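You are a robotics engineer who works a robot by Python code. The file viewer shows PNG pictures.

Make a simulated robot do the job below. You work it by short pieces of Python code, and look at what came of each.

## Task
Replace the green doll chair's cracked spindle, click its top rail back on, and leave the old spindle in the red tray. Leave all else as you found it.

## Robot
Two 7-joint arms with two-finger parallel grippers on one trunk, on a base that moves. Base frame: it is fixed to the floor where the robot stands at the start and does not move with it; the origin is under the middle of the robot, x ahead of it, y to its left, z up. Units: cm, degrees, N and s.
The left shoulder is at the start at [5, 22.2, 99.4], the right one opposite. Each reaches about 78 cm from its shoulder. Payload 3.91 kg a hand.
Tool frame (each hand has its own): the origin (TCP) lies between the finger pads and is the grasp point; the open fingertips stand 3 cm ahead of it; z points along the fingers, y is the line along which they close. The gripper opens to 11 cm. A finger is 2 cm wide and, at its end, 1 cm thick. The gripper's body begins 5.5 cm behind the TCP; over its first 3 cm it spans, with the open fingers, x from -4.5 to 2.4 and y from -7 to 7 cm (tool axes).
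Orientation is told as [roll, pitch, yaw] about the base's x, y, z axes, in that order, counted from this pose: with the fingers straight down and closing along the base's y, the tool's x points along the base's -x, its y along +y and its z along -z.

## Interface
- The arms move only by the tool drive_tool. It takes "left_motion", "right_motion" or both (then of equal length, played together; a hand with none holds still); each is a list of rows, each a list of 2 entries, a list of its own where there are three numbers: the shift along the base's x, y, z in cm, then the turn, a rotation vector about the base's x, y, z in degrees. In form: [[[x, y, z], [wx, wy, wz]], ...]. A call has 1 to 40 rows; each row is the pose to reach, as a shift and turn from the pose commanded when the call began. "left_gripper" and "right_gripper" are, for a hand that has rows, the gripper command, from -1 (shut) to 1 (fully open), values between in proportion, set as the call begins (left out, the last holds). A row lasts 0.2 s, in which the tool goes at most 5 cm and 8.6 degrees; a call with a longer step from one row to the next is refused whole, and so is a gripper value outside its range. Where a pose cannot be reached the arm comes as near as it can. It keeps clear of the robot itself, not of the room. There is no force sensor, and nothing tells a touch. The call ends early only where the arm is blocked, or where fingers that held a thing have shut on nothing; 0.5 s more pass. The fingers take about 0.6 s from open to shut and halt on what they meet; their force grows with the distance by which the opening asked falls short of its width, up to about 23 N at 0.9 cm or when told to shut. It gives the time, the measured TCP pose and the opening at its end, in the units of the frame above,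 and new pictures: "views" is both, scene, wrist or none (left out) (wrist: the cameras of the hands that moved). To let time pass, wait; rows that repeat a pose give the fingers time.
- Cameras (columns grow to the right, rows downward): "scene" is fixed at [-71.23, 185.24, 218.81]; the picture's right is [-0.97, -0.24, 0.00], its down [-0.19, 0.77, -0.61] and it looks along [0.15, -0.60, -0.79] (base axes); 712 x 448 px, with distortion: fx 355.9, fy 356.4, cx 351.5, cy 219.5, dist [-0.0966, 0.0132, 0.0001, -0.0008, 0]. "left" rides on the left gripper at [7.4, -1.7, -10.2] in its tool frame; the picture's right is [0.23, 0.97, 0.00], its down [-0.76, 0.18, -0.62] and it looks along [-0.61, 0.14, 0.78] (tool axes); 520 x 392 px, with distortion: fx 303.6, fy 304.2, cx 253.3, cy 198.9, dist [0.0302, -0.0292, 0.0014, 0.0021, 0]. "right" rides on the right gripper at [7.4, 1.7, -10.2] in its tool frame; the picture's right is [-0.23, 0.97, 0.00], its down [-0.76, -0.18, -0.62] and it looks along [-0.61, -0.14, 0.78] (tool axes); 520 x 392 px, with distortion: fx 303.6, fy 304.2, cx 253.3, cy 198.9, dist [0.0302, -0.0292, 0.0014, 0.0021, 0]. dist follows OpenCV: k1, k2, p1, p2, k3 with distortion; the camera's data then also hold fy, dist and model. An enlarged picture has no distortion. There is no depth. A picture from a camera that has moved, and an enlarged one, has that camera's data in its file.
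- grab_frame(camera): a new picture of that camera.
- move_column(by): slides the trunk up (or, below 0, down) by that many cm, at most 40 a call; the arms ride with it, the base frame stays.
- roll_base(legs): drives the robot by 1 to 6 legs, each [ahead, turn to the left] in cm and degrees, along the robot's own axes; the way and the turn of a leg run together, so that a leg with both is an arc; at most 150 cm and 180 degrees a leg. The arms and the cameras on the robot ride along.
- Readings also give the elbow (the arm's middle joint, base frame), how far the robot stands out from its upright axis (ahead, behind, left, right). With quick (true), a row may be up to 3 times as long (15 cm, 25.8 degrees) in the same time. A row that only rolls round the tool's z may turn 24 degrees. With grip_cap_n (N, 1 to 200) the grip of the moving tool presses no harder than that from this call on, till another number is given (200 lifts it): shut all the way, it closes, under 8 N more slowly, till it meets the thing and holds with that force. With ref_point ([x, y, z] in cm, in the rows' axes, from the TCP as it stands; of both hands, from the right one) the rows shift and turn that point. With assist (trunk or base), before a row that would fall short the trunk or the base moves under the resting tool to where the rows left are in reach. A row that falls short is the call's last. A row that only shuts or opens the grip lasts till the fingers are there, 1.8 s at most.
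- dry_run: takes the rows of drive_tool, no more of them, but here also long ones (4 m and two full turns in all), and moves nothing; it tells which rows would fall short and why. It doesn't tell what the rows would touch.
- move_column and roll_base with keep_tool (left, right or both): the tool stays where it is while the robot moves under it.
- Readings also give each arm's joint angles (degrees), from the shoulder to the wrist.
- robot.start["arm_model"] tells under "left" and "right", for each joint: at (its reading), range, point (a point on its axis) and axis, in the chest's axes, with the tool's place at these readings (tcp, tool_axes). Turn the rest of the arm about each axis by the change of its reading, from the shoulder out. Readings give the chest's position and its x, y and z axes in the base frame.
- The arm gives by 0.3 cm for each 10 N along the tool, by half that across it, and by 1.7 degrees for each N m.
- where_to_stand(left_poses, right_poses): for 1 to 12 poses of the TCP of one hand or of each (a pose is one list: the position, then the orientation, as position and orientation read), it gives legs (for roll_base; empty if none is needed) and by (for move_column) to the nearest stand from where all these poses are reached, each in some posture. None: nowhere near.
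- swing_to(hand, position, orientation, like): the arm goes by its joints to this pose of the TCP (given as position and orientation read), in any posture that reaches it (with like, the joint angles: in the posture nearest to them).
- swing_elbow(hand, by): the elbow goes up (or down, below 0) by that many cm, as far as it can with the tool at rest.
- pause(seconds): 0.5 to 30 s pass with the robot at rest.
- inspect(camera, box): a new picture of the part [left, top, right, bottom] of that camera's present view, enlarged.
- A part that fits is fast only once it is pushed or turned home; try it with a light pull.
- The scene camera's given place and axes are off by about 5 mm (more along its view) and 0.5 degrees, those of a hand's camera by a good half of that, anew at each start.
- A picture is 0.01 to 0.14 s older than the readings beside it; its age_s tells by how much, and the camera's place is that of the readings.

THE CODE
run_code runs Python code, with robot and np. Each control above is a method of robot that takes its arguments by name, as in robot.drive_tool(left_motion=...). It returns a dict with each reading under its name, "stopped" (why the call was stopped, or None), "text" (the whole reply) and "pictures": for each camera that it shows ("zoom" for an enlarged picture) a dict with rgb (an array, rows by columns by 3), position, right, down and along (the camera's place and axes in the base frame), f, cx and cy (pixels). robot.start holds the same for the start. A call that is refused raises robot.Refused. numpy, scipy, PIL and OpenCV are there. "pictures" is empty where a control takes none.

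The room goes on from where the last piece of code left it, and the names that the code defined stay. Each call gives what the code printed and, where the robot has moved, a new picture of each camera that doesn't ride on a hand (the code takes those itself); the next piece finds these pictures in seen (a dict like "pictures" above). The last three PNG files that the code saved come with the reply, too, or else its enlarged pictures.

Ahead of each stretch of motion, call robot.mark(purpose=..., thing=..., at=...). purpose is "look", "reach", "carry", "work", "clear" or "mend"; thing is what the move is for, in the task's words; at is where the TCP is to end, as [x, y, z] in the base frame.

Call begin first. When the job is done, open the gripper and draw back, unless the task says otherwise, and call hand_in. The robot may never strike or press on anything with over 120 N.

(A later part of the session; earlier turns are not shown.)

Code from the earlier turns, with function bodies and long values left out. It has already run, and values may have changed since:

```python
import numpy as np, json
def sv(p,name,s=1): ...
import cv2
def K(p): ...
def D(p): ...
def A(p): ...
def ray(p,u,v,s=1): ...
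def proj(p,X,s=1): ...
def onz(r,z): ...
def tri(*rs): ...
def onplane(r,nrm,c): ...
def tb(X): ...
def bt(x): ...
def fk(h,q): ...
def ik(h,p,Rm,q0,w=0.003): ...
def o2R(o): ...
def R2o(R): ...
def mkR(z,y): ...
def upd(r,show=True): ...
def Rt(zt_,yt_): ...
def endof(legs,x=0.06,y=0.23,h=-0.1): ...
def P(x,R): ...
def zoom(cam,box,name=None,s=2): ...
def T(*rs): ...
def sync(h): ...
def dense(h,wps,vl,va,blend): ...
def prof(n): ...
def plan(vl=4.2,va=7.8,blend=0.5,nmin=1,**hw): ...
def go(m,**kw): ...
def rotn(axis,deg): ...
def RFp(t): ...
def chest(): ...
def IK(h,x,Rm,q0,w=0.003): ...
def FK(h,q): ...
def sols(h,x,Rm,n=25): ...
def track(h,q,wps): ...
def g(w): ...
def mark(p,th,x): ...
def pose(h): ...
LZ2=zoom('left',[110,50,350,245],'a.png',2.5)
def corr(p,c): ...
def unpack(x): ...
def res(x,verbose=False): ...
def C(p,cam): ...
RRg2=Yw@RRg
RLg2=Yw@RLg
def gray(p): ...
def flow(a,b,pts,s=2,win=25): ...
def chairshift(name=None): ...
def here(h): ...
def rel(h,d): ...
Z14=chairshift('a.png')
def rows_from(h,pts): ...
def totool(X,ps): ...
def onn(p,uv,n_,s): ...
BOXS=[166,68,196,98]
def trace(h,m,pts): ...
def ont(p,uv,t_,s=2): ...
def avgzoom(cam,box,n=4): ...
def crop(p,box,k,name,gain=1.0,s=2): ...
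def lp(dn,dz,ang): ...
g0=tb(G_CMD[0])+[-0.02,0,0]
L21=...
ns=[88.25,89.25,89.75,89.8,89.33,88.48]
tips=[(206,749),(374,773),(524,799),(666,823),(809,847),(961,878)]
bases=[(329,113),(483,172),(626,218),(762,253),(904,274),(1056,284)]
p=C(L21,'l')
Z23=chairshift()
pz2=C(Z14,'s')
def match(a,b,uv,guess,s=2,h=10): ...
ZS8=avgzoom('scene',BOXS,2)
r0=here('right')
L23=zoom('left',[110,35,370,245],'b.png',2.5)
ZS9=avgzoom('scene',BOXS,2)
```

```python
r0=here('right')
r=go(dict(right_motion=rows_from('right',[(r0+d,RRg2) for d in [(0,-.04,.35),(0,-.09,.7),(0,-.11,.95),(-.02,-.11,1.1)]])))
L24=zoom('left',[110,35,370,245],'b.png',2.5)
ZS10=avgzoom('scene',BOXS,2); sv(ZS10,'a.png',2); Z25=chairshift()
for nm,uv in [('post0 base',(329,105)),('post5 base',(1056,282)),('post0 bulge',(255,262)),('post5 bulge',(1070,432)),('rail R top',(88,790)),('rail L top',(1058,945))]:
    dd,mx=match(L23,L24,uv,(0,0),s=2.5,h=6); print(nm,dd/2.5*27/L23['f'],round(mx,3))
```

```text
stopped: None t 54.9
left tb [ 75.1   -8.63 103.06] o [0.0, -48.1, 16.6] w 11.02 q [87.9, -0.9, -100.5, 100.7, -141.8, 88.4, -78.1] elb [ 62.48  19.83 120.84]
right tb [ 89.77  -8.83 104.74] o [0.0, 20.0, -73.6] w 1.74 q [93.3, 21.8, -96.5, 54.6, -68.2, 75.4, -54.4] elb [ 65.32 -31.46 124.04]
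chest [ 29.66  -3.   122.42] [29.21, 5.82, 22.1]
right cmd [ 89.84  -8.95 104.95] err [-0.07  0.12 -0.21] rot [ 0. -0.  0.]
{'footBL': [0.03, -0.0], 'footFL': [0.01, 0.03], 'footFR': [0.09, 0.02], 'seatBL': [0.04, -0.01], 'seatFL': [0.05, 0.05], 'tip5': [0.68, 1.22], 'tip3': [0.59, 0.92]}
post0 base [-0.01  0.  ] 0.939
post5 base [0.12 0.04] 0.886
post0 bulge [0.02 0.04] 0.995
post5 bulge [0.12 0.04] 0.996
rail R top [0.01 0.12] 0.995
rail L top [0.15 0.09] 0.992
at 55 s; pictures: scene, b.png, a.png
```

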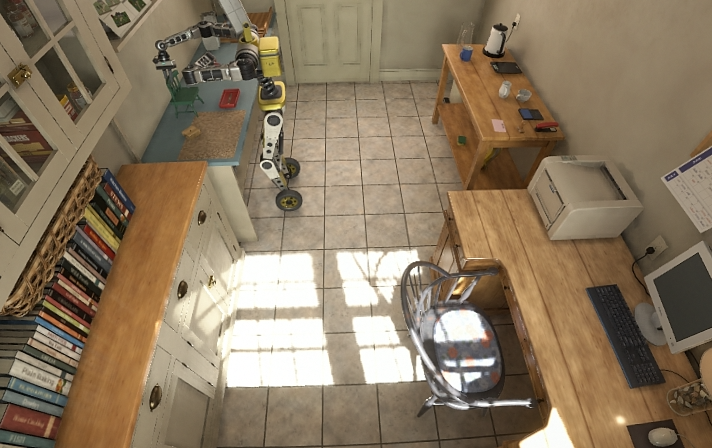

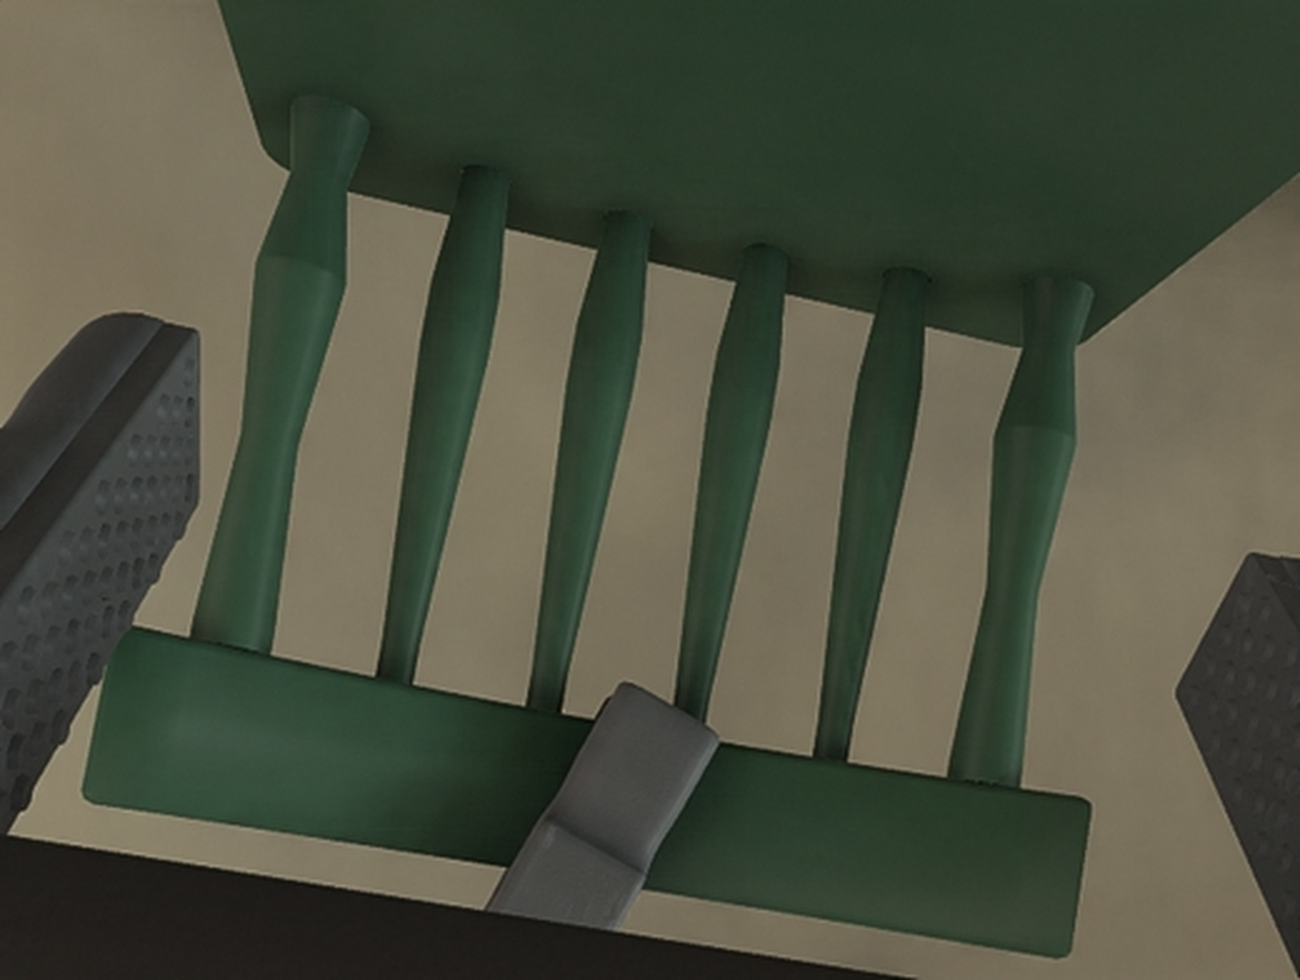

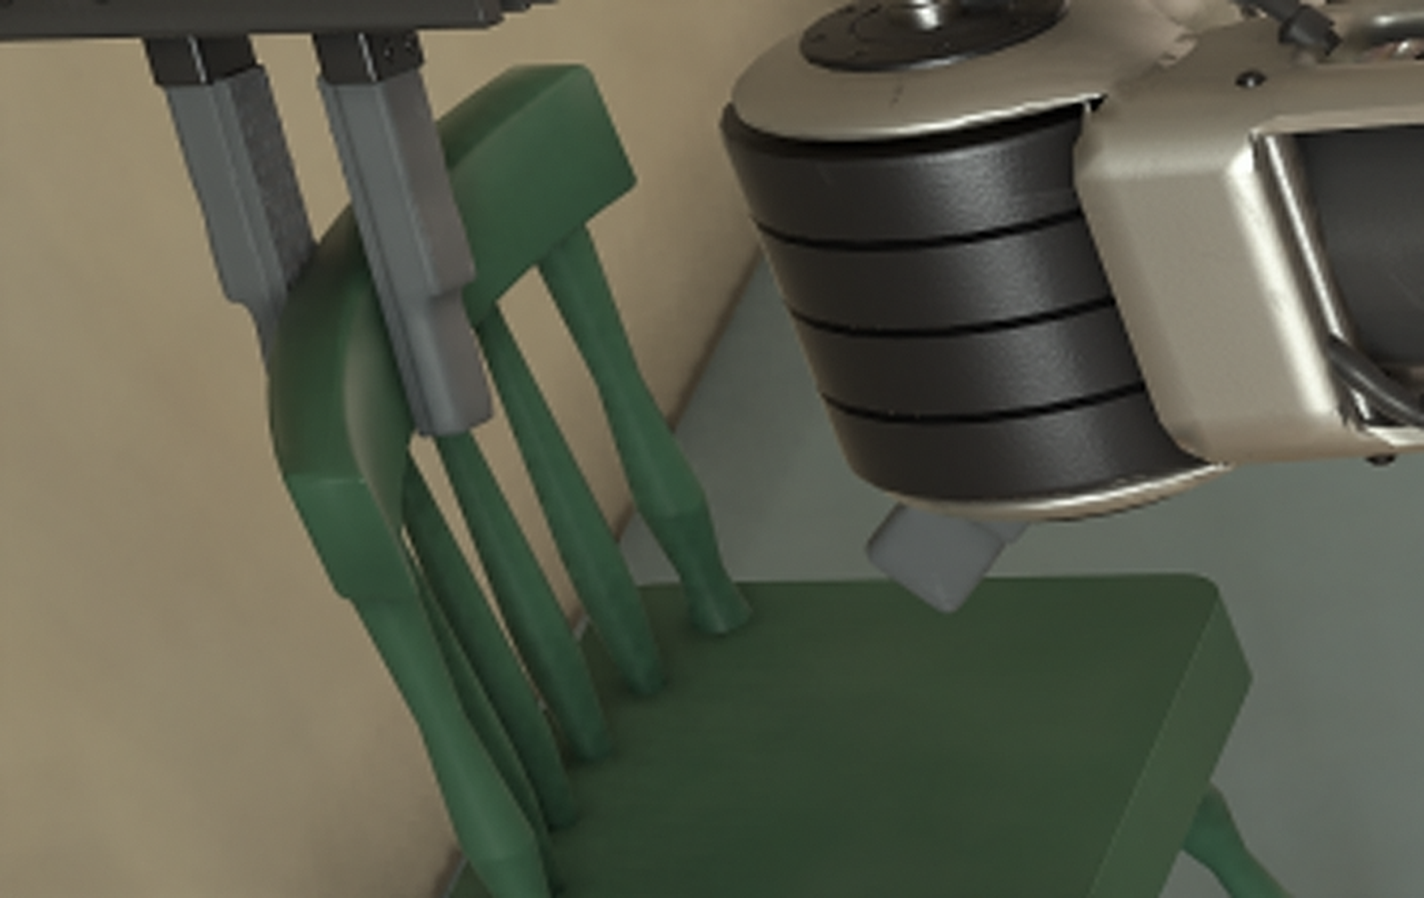

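```python
r=go(plan(nmin=2,right=[rel('right',[0,0,0.25])]))
L25=zoom('left',[110,35,370,245],'b.png',2.5)
Z26=chairshift('a.png')
for nm,uv in [('post0 base',(329,105)),('post5 base',(1056,282)),('post0 bulge',(255,262)),('post5 bulge',(1070,432)),('rail R top',(88,790)),('rail L top',(1058,945))]:
    dd,mx=match(L23,L25,uv,(0,0),s=2.5,h=6); print(nm,dd/2.5*27/L23['f'],round(mx,3))
```

```text
stopped: None t 55.5
left tb [ 75.12  -8.63 103.05] o [0.0, -48.1, 16.6] w 11.02 q [87.9, -0.9, -100.5, 100.7, -141.9, 88.4, -78.1] elb [ 62.48  19.83 120.84]
right tb [ 89.79  -8.89 105.  ] o [0.3, 20.0, -73.6] w 1.74 q [93.6, 21.9, -96.5, 54.9, -68.4, 75.3, -54.1] elb [ 65.48 -31.46 123.82]
chest [ 29.68  -3.01 122.43] [29.21, 5.82, 22.1]
right cmd [ 89.84  -8.95 105.2 ] err [-0.05  0.06 -0.2 ] rot [-0.   -0.28 -0.1 ]
{'footBL': [-0.44, -0.12], 'footFL': [-0.32, 0.11], 'footFR': [-0.27, 0.03], 'seatBL': [-0.16, -0.17], 'seatFL': [-0.25, 0.02], 'tip5': [-0.41, -0.45], 'tip3': [0.39, 0.74]}
post0 base [-0.07  0.33] 0.771
post5 base [0.02 0.33] 0.761
post0 bulge [0.02 0.33] 0.992
post5 bulge [0.   0.33] 0.996
rail R top [-0.04  0.33] 0.885
rail L top [0.11 0.33] 0.991
at 56 s; pictures: scene, b.png, a.png
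```

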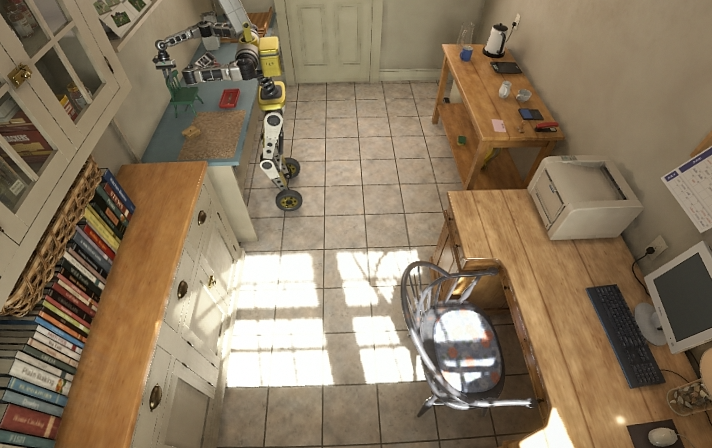

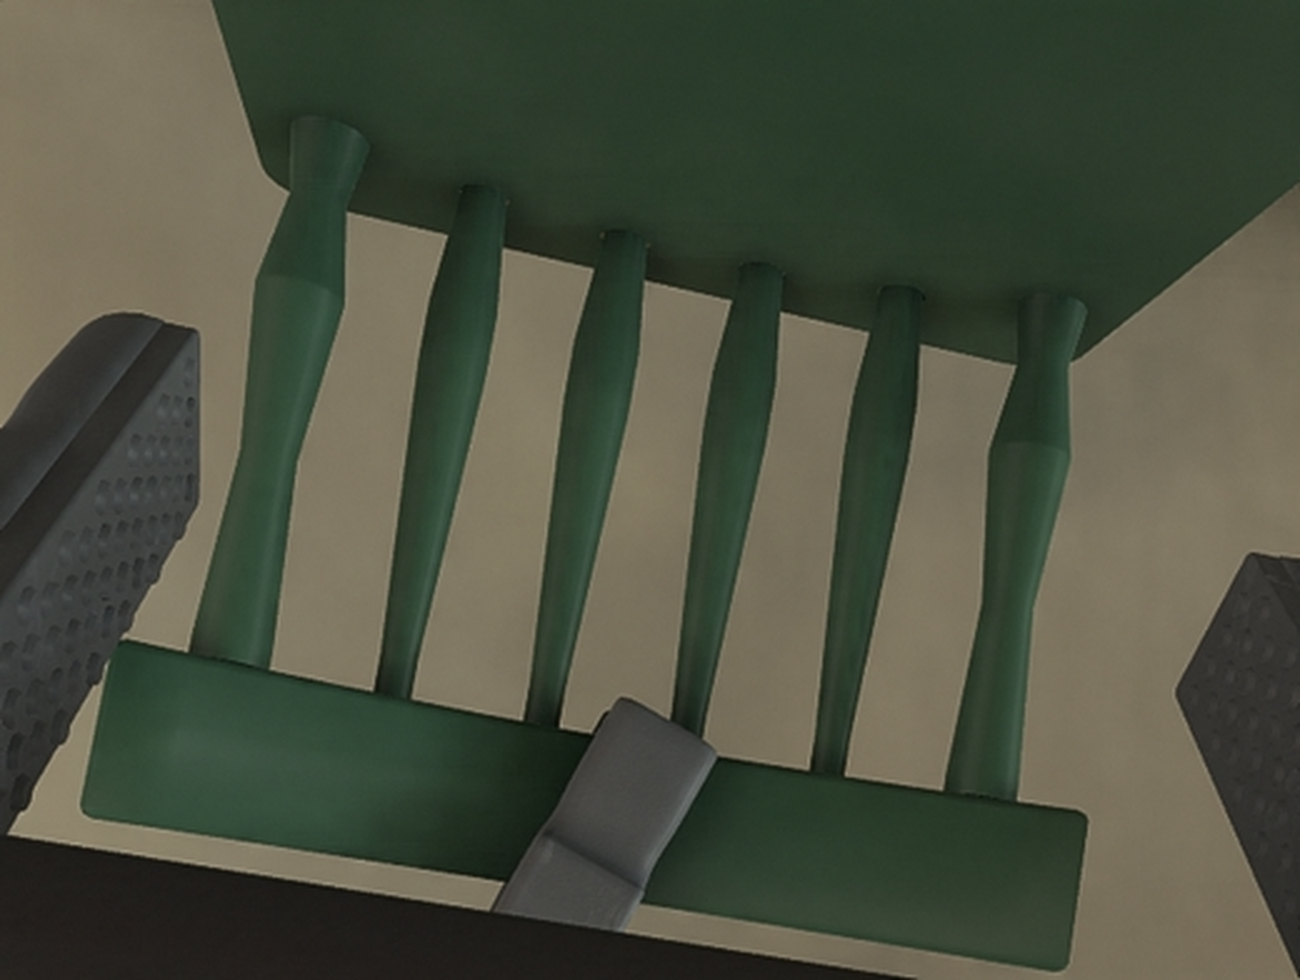

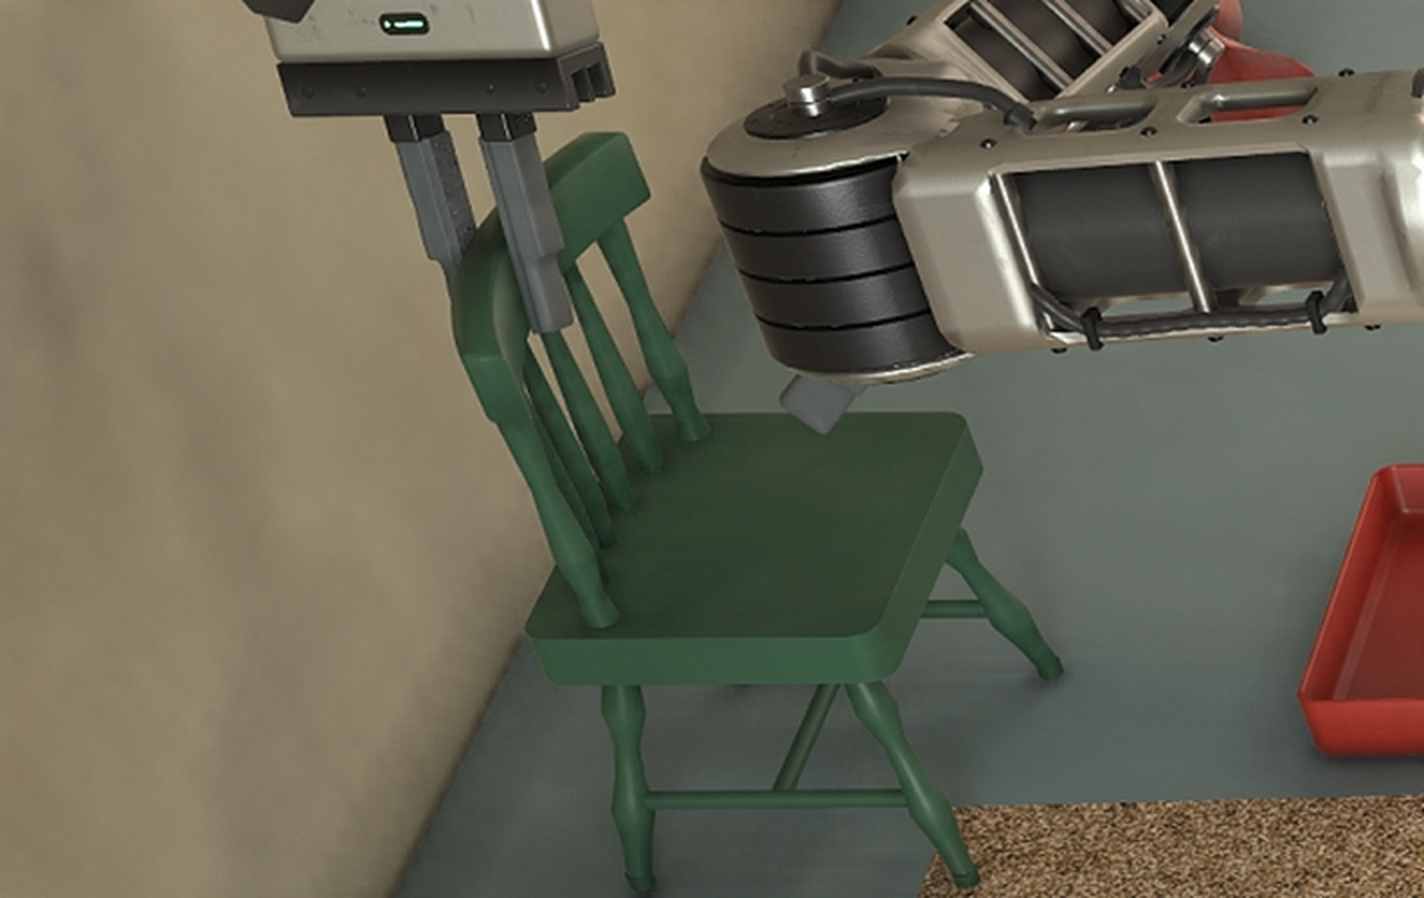

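```python
r0=here('right')
r=go(dict(right_motion=rows_from('right',[(r0+d,RRg2) for d in [(.12,0,-.2),(.27,0,-.45),(.3,0,-.6)]])))
Z27=chairshift()
mark('clear','top rail',[80,-24,114])
r=go(plan(right=[rel('right',[0,0,0.1])]),right_gripper=g(6))
L26=zoom('left',[110,35,370,245],'b.png',2.5)
Z28=chairshift('a.png')
```

```text
stopped: None t 56.5
left tb [ 75.1   -8.63 103.04] o [0.0, -48.1, 16.6] w 11.02 q [87.8, -0.9, -100.6, 100.7, -141.9, 88.4, -78.0] elb [ 62.48  19.83 120.84]
right tb [ 90.13  -8.89 104.77] o [0.0, 20.0, -73.8] w 1.74 q [93.1, 21.0, -96.3, 52.7, -68.1, 75.8, -55.3] elb [ 65.63 -30.74 123.65]
chest [ 29.65  -3.01 122.44] [29.21, 5.82, 22.1]
right cmd [ 90.14  -8.95 104.6 ] err [-0.01  0.06  0.17] rot [ 0.  -0.  -0.2]
{'footBL': [-0.61, -0.05], 'footFL': [-0.57, 0.1], 'footFR': [-0.51, 0.04], 'seatBL': [-0.29, -0.05], 'seatFL': [-0.5, 0.05], 'tip5': [0.0, 0.85], 'tip3': [0.11, 0.9]}
stopped: None t 57.3
left tb [ 75.08  -8.63 103.05] o [0.0, -48.1, 16.6] w 11.02 q [87.8, -0.9, -100.6, 100.7, -141.9, 88.4, -78.1] elb [ 62.48  19.83 120.84]
right tb [ 90.06  -8.85 104.59] o [-0.1, 20.0, -73.8] w 5.96 q [93.0, 21.0, -96.3, 52.8, -68.1, 75.7, -55.3] elb [ 65.84 -31.03 123.64]
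chest [ 29.64  -3.   122.44] [29.21, 5.82, 22.1]
right cmd [ 90.14  -8.95 104.7 ] err [-0.08  0.1  -0.11] rot [ 0.    0.09 -0.17]
{'footBL': [-0.5, 0.0], 'footFL': [-0.48, 0.1], 'footFR': [-0.43, 0.03], 'seatBL': [-0.42, 0.06], 'seatFL': [-0.51, 0.05], 'tip5': [-0.91, -0.41], 'tip3': [0.04, 0.88]}
at 57 s; pictures: scene, b.png, a.png
```

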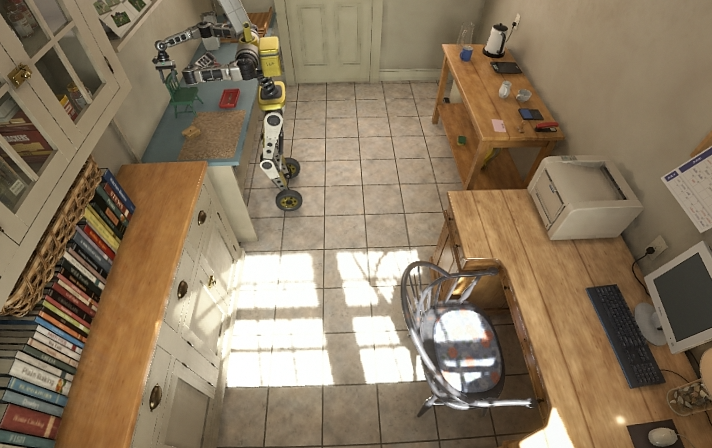

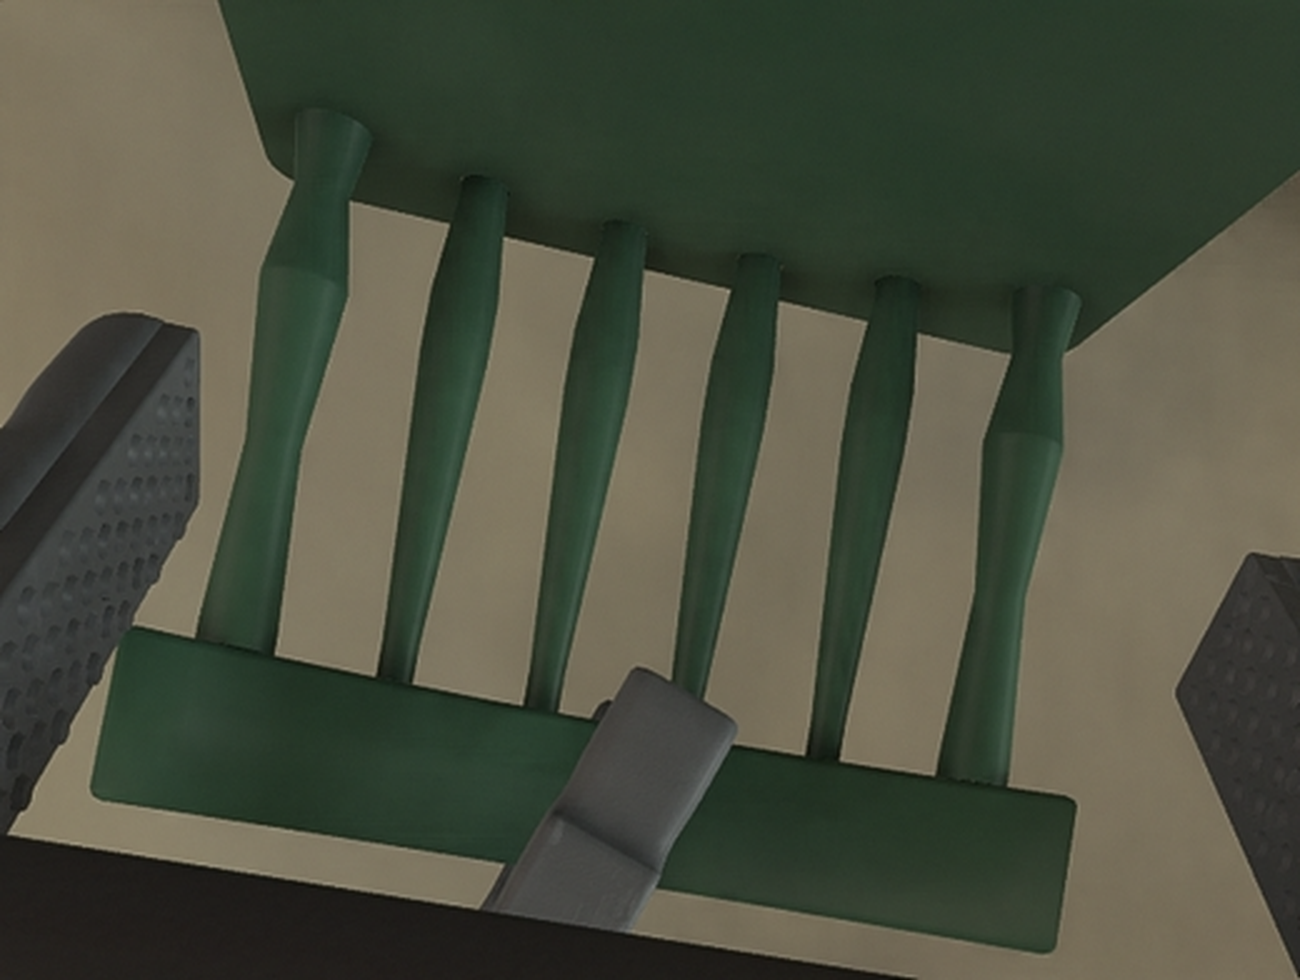

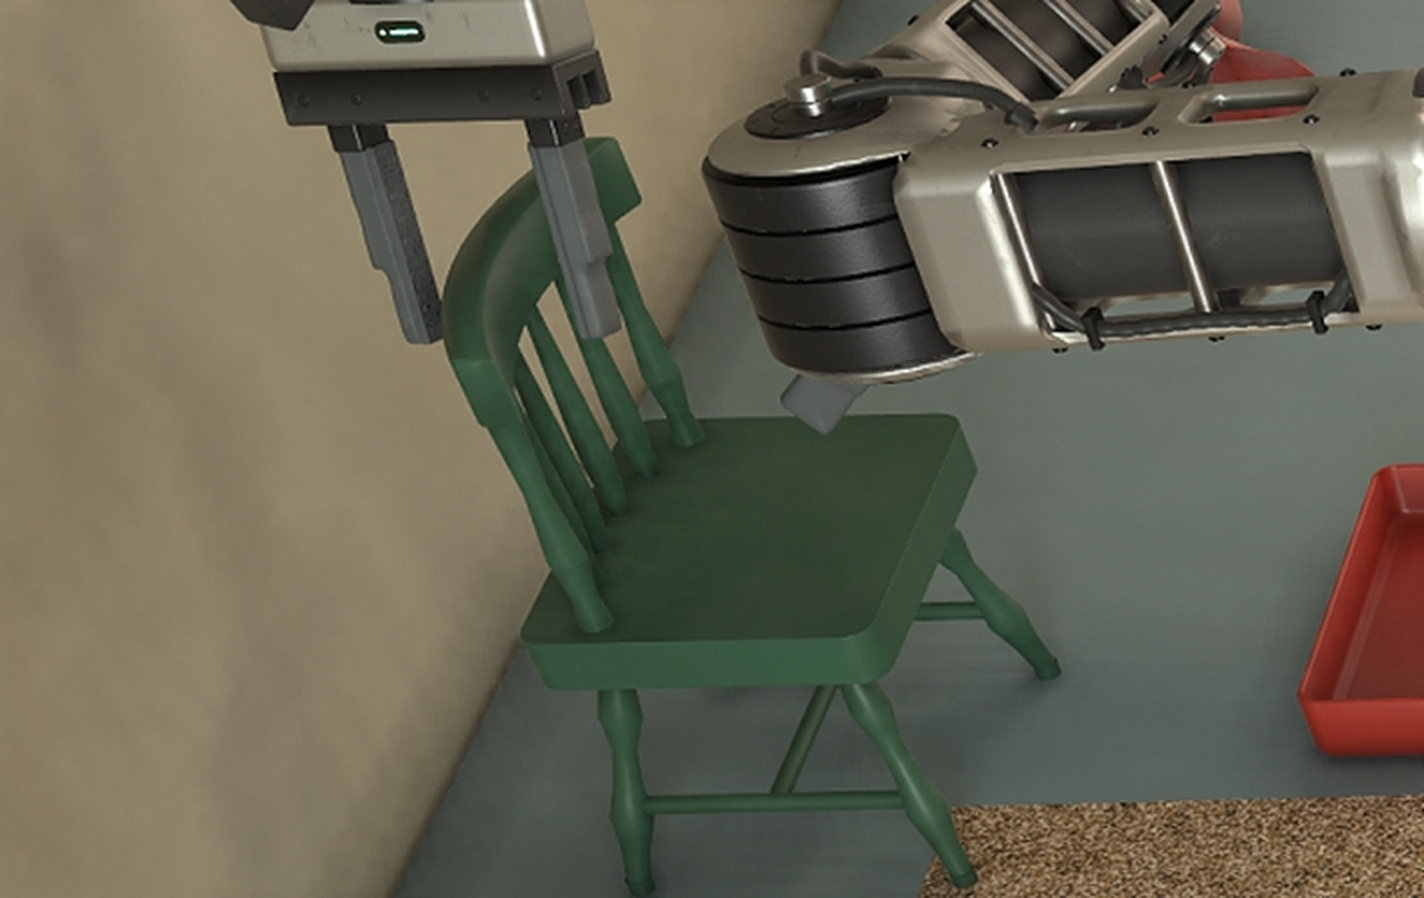

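```python
r0=here('right')
m=plan(blend=0.7,right=[(r0+[0,-1.5,8],RRg2),([79,-24,115],RRg2)],left=[([68,-3,105],RLg2)])
trace('right',m,[[0,0,0],[0,5.5,3]])
tx=robot.dry_run(**m)['text']; print(tx)
if tx.startswith('every'):
    mark('clear','top rail',[79,-24,115])
    r=go(m,right_gripper=1)
    L27=zoom('left',[110,35,370,245],'b.png',2.5)
    Z29=zoom('scene',[150,45,270,165],'a.png')
    R9=robot.grab_frame(camera='right')['pictures']['right']; sv(R9,'c.png',2)
```

```text
[ 90.1  -9.1 105.5] [ 95.6  -8.1 102.6]
[ 90.1  -9.6 107.7] [ 95.6  -8.6 104.9]
[ 89.7 -10.7 111. ] [ 95.2  -9.7 108.2]
[ 88.2 -12.8 112.8] [ 93.7 -11.8 110. ]
[ 85.9 -15.6 113.6] [ 91.4 -14.6 110.7]
[ 83.4 -18.6 114.1] [ 88.9 -17.6 111.3]
[ 81.  -21.6 114.6] [ 86.5 -20.6 111.8]
[ 79.5 -23.4 114.9] [ 85.  -22.4 112.1]
[ 79. -24. 115.] [ 84.5 -23.  112.2]
every row is in reach
stopped: None t 59.6
left tb [ 68.11  -3.09 105.02] o [-0.1, -48.2, 16.6] w 11.02 q [92.6, 7.7, -102.0, 123.4, -139.0, 97.3, -67.8] elb [ 62.1   24.16 123.42]
right tb [ 78.81 -23.84 115.07] o [0.0, 20.1, -73.6] w 10.98 q [107.3, 57.0, -94.5, 91.2, -65.0, 86.6, -49.0] elb [ 56.25 -47.07 127.68]
chest [ 29.57  -3.02 122.54] [29.21, 5.82, 22.1]
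left cmd [ 68.  -3. 105.] err [ 0.11 -0.09  0.02] rot [-0.07 -0.2   0.13]
right cmd [ 79. -24. 115.] err [-0.19  0.16  0.07] rot [ 0.1 -0.   0. ]
at 60 s; pictures: scene, b.png, a.png, c.png
```

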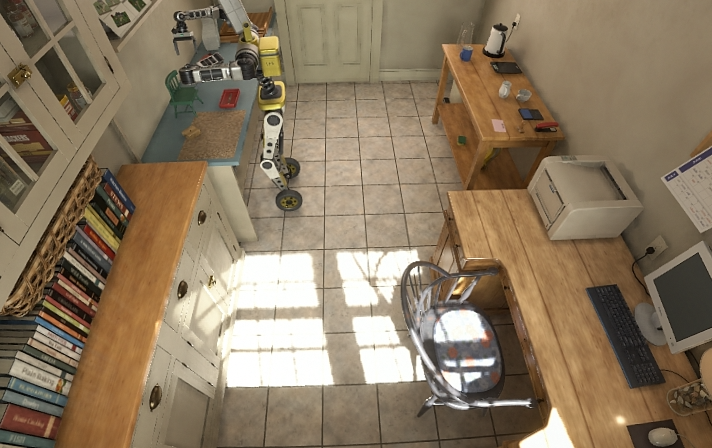

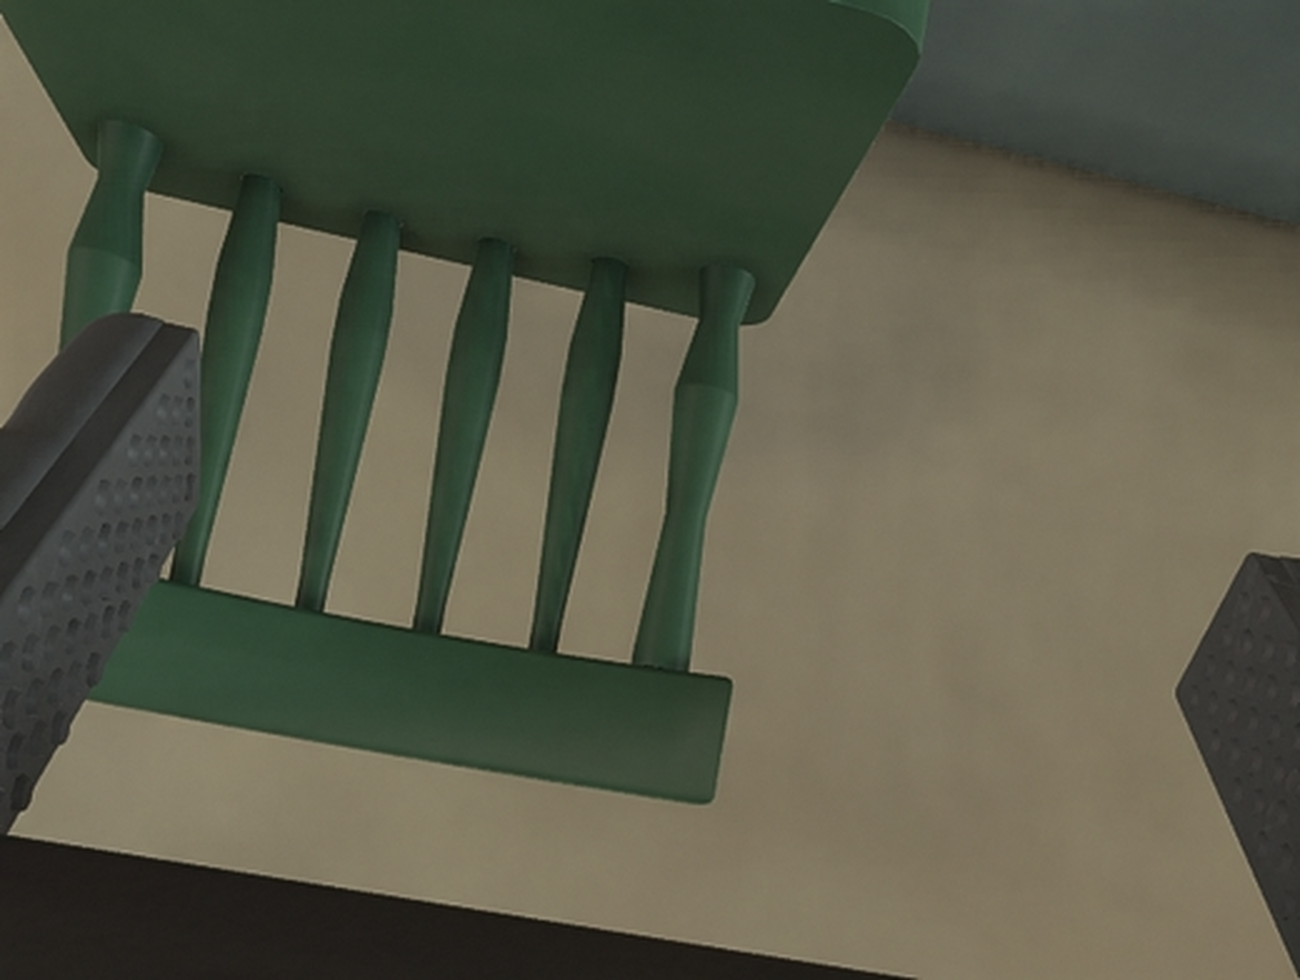

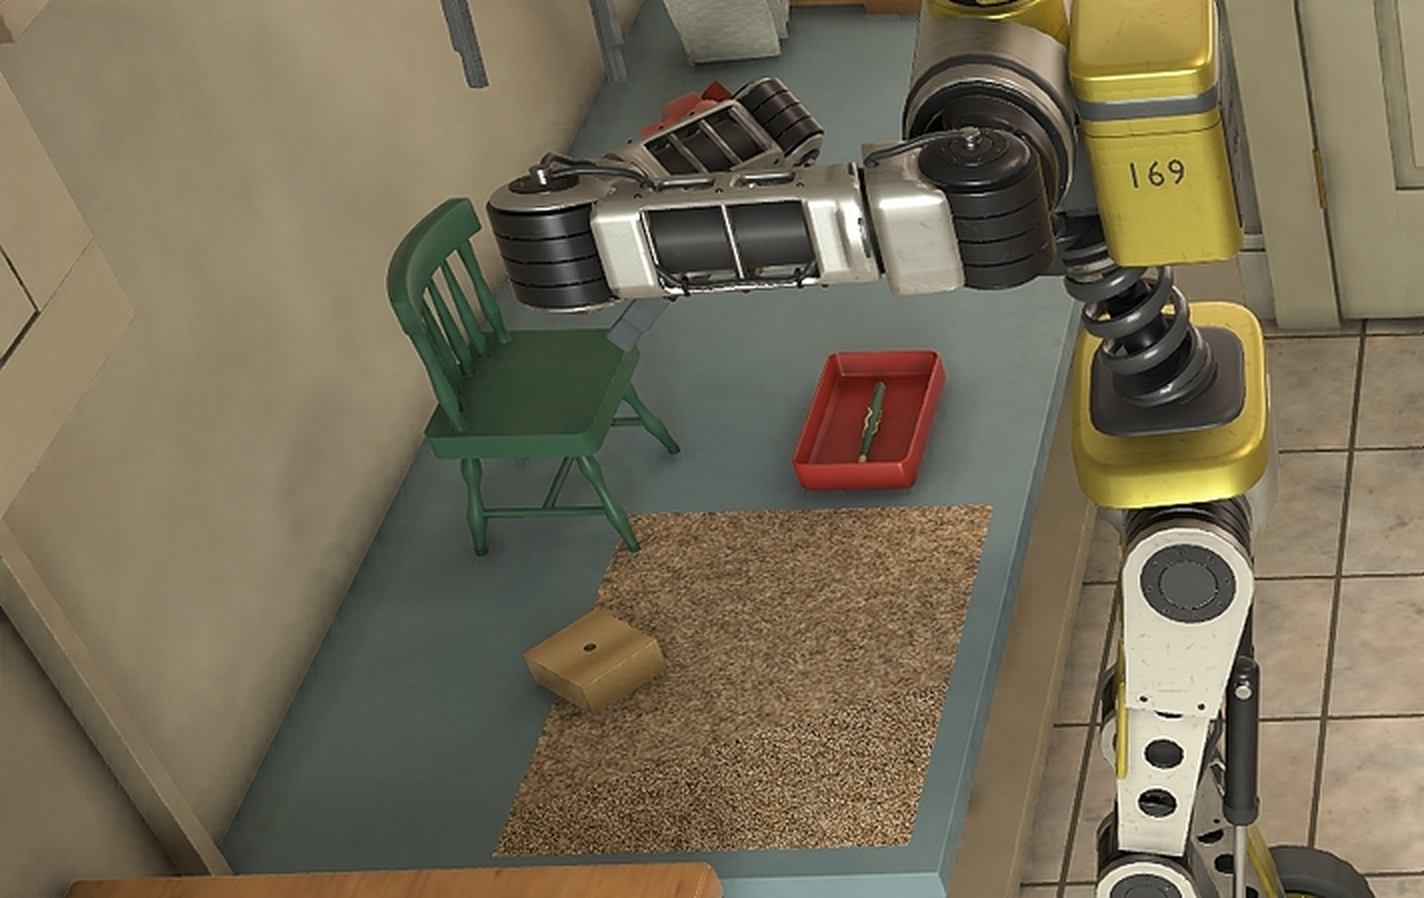

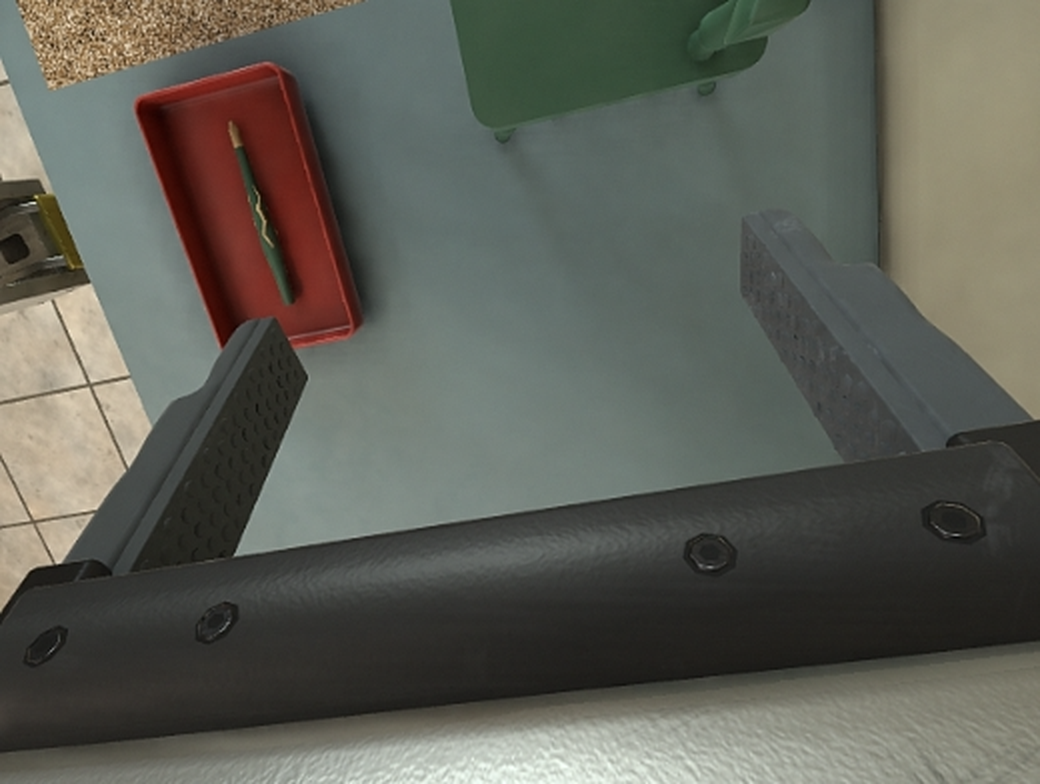

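Request:
hand_in()

```text
Handed in.
```

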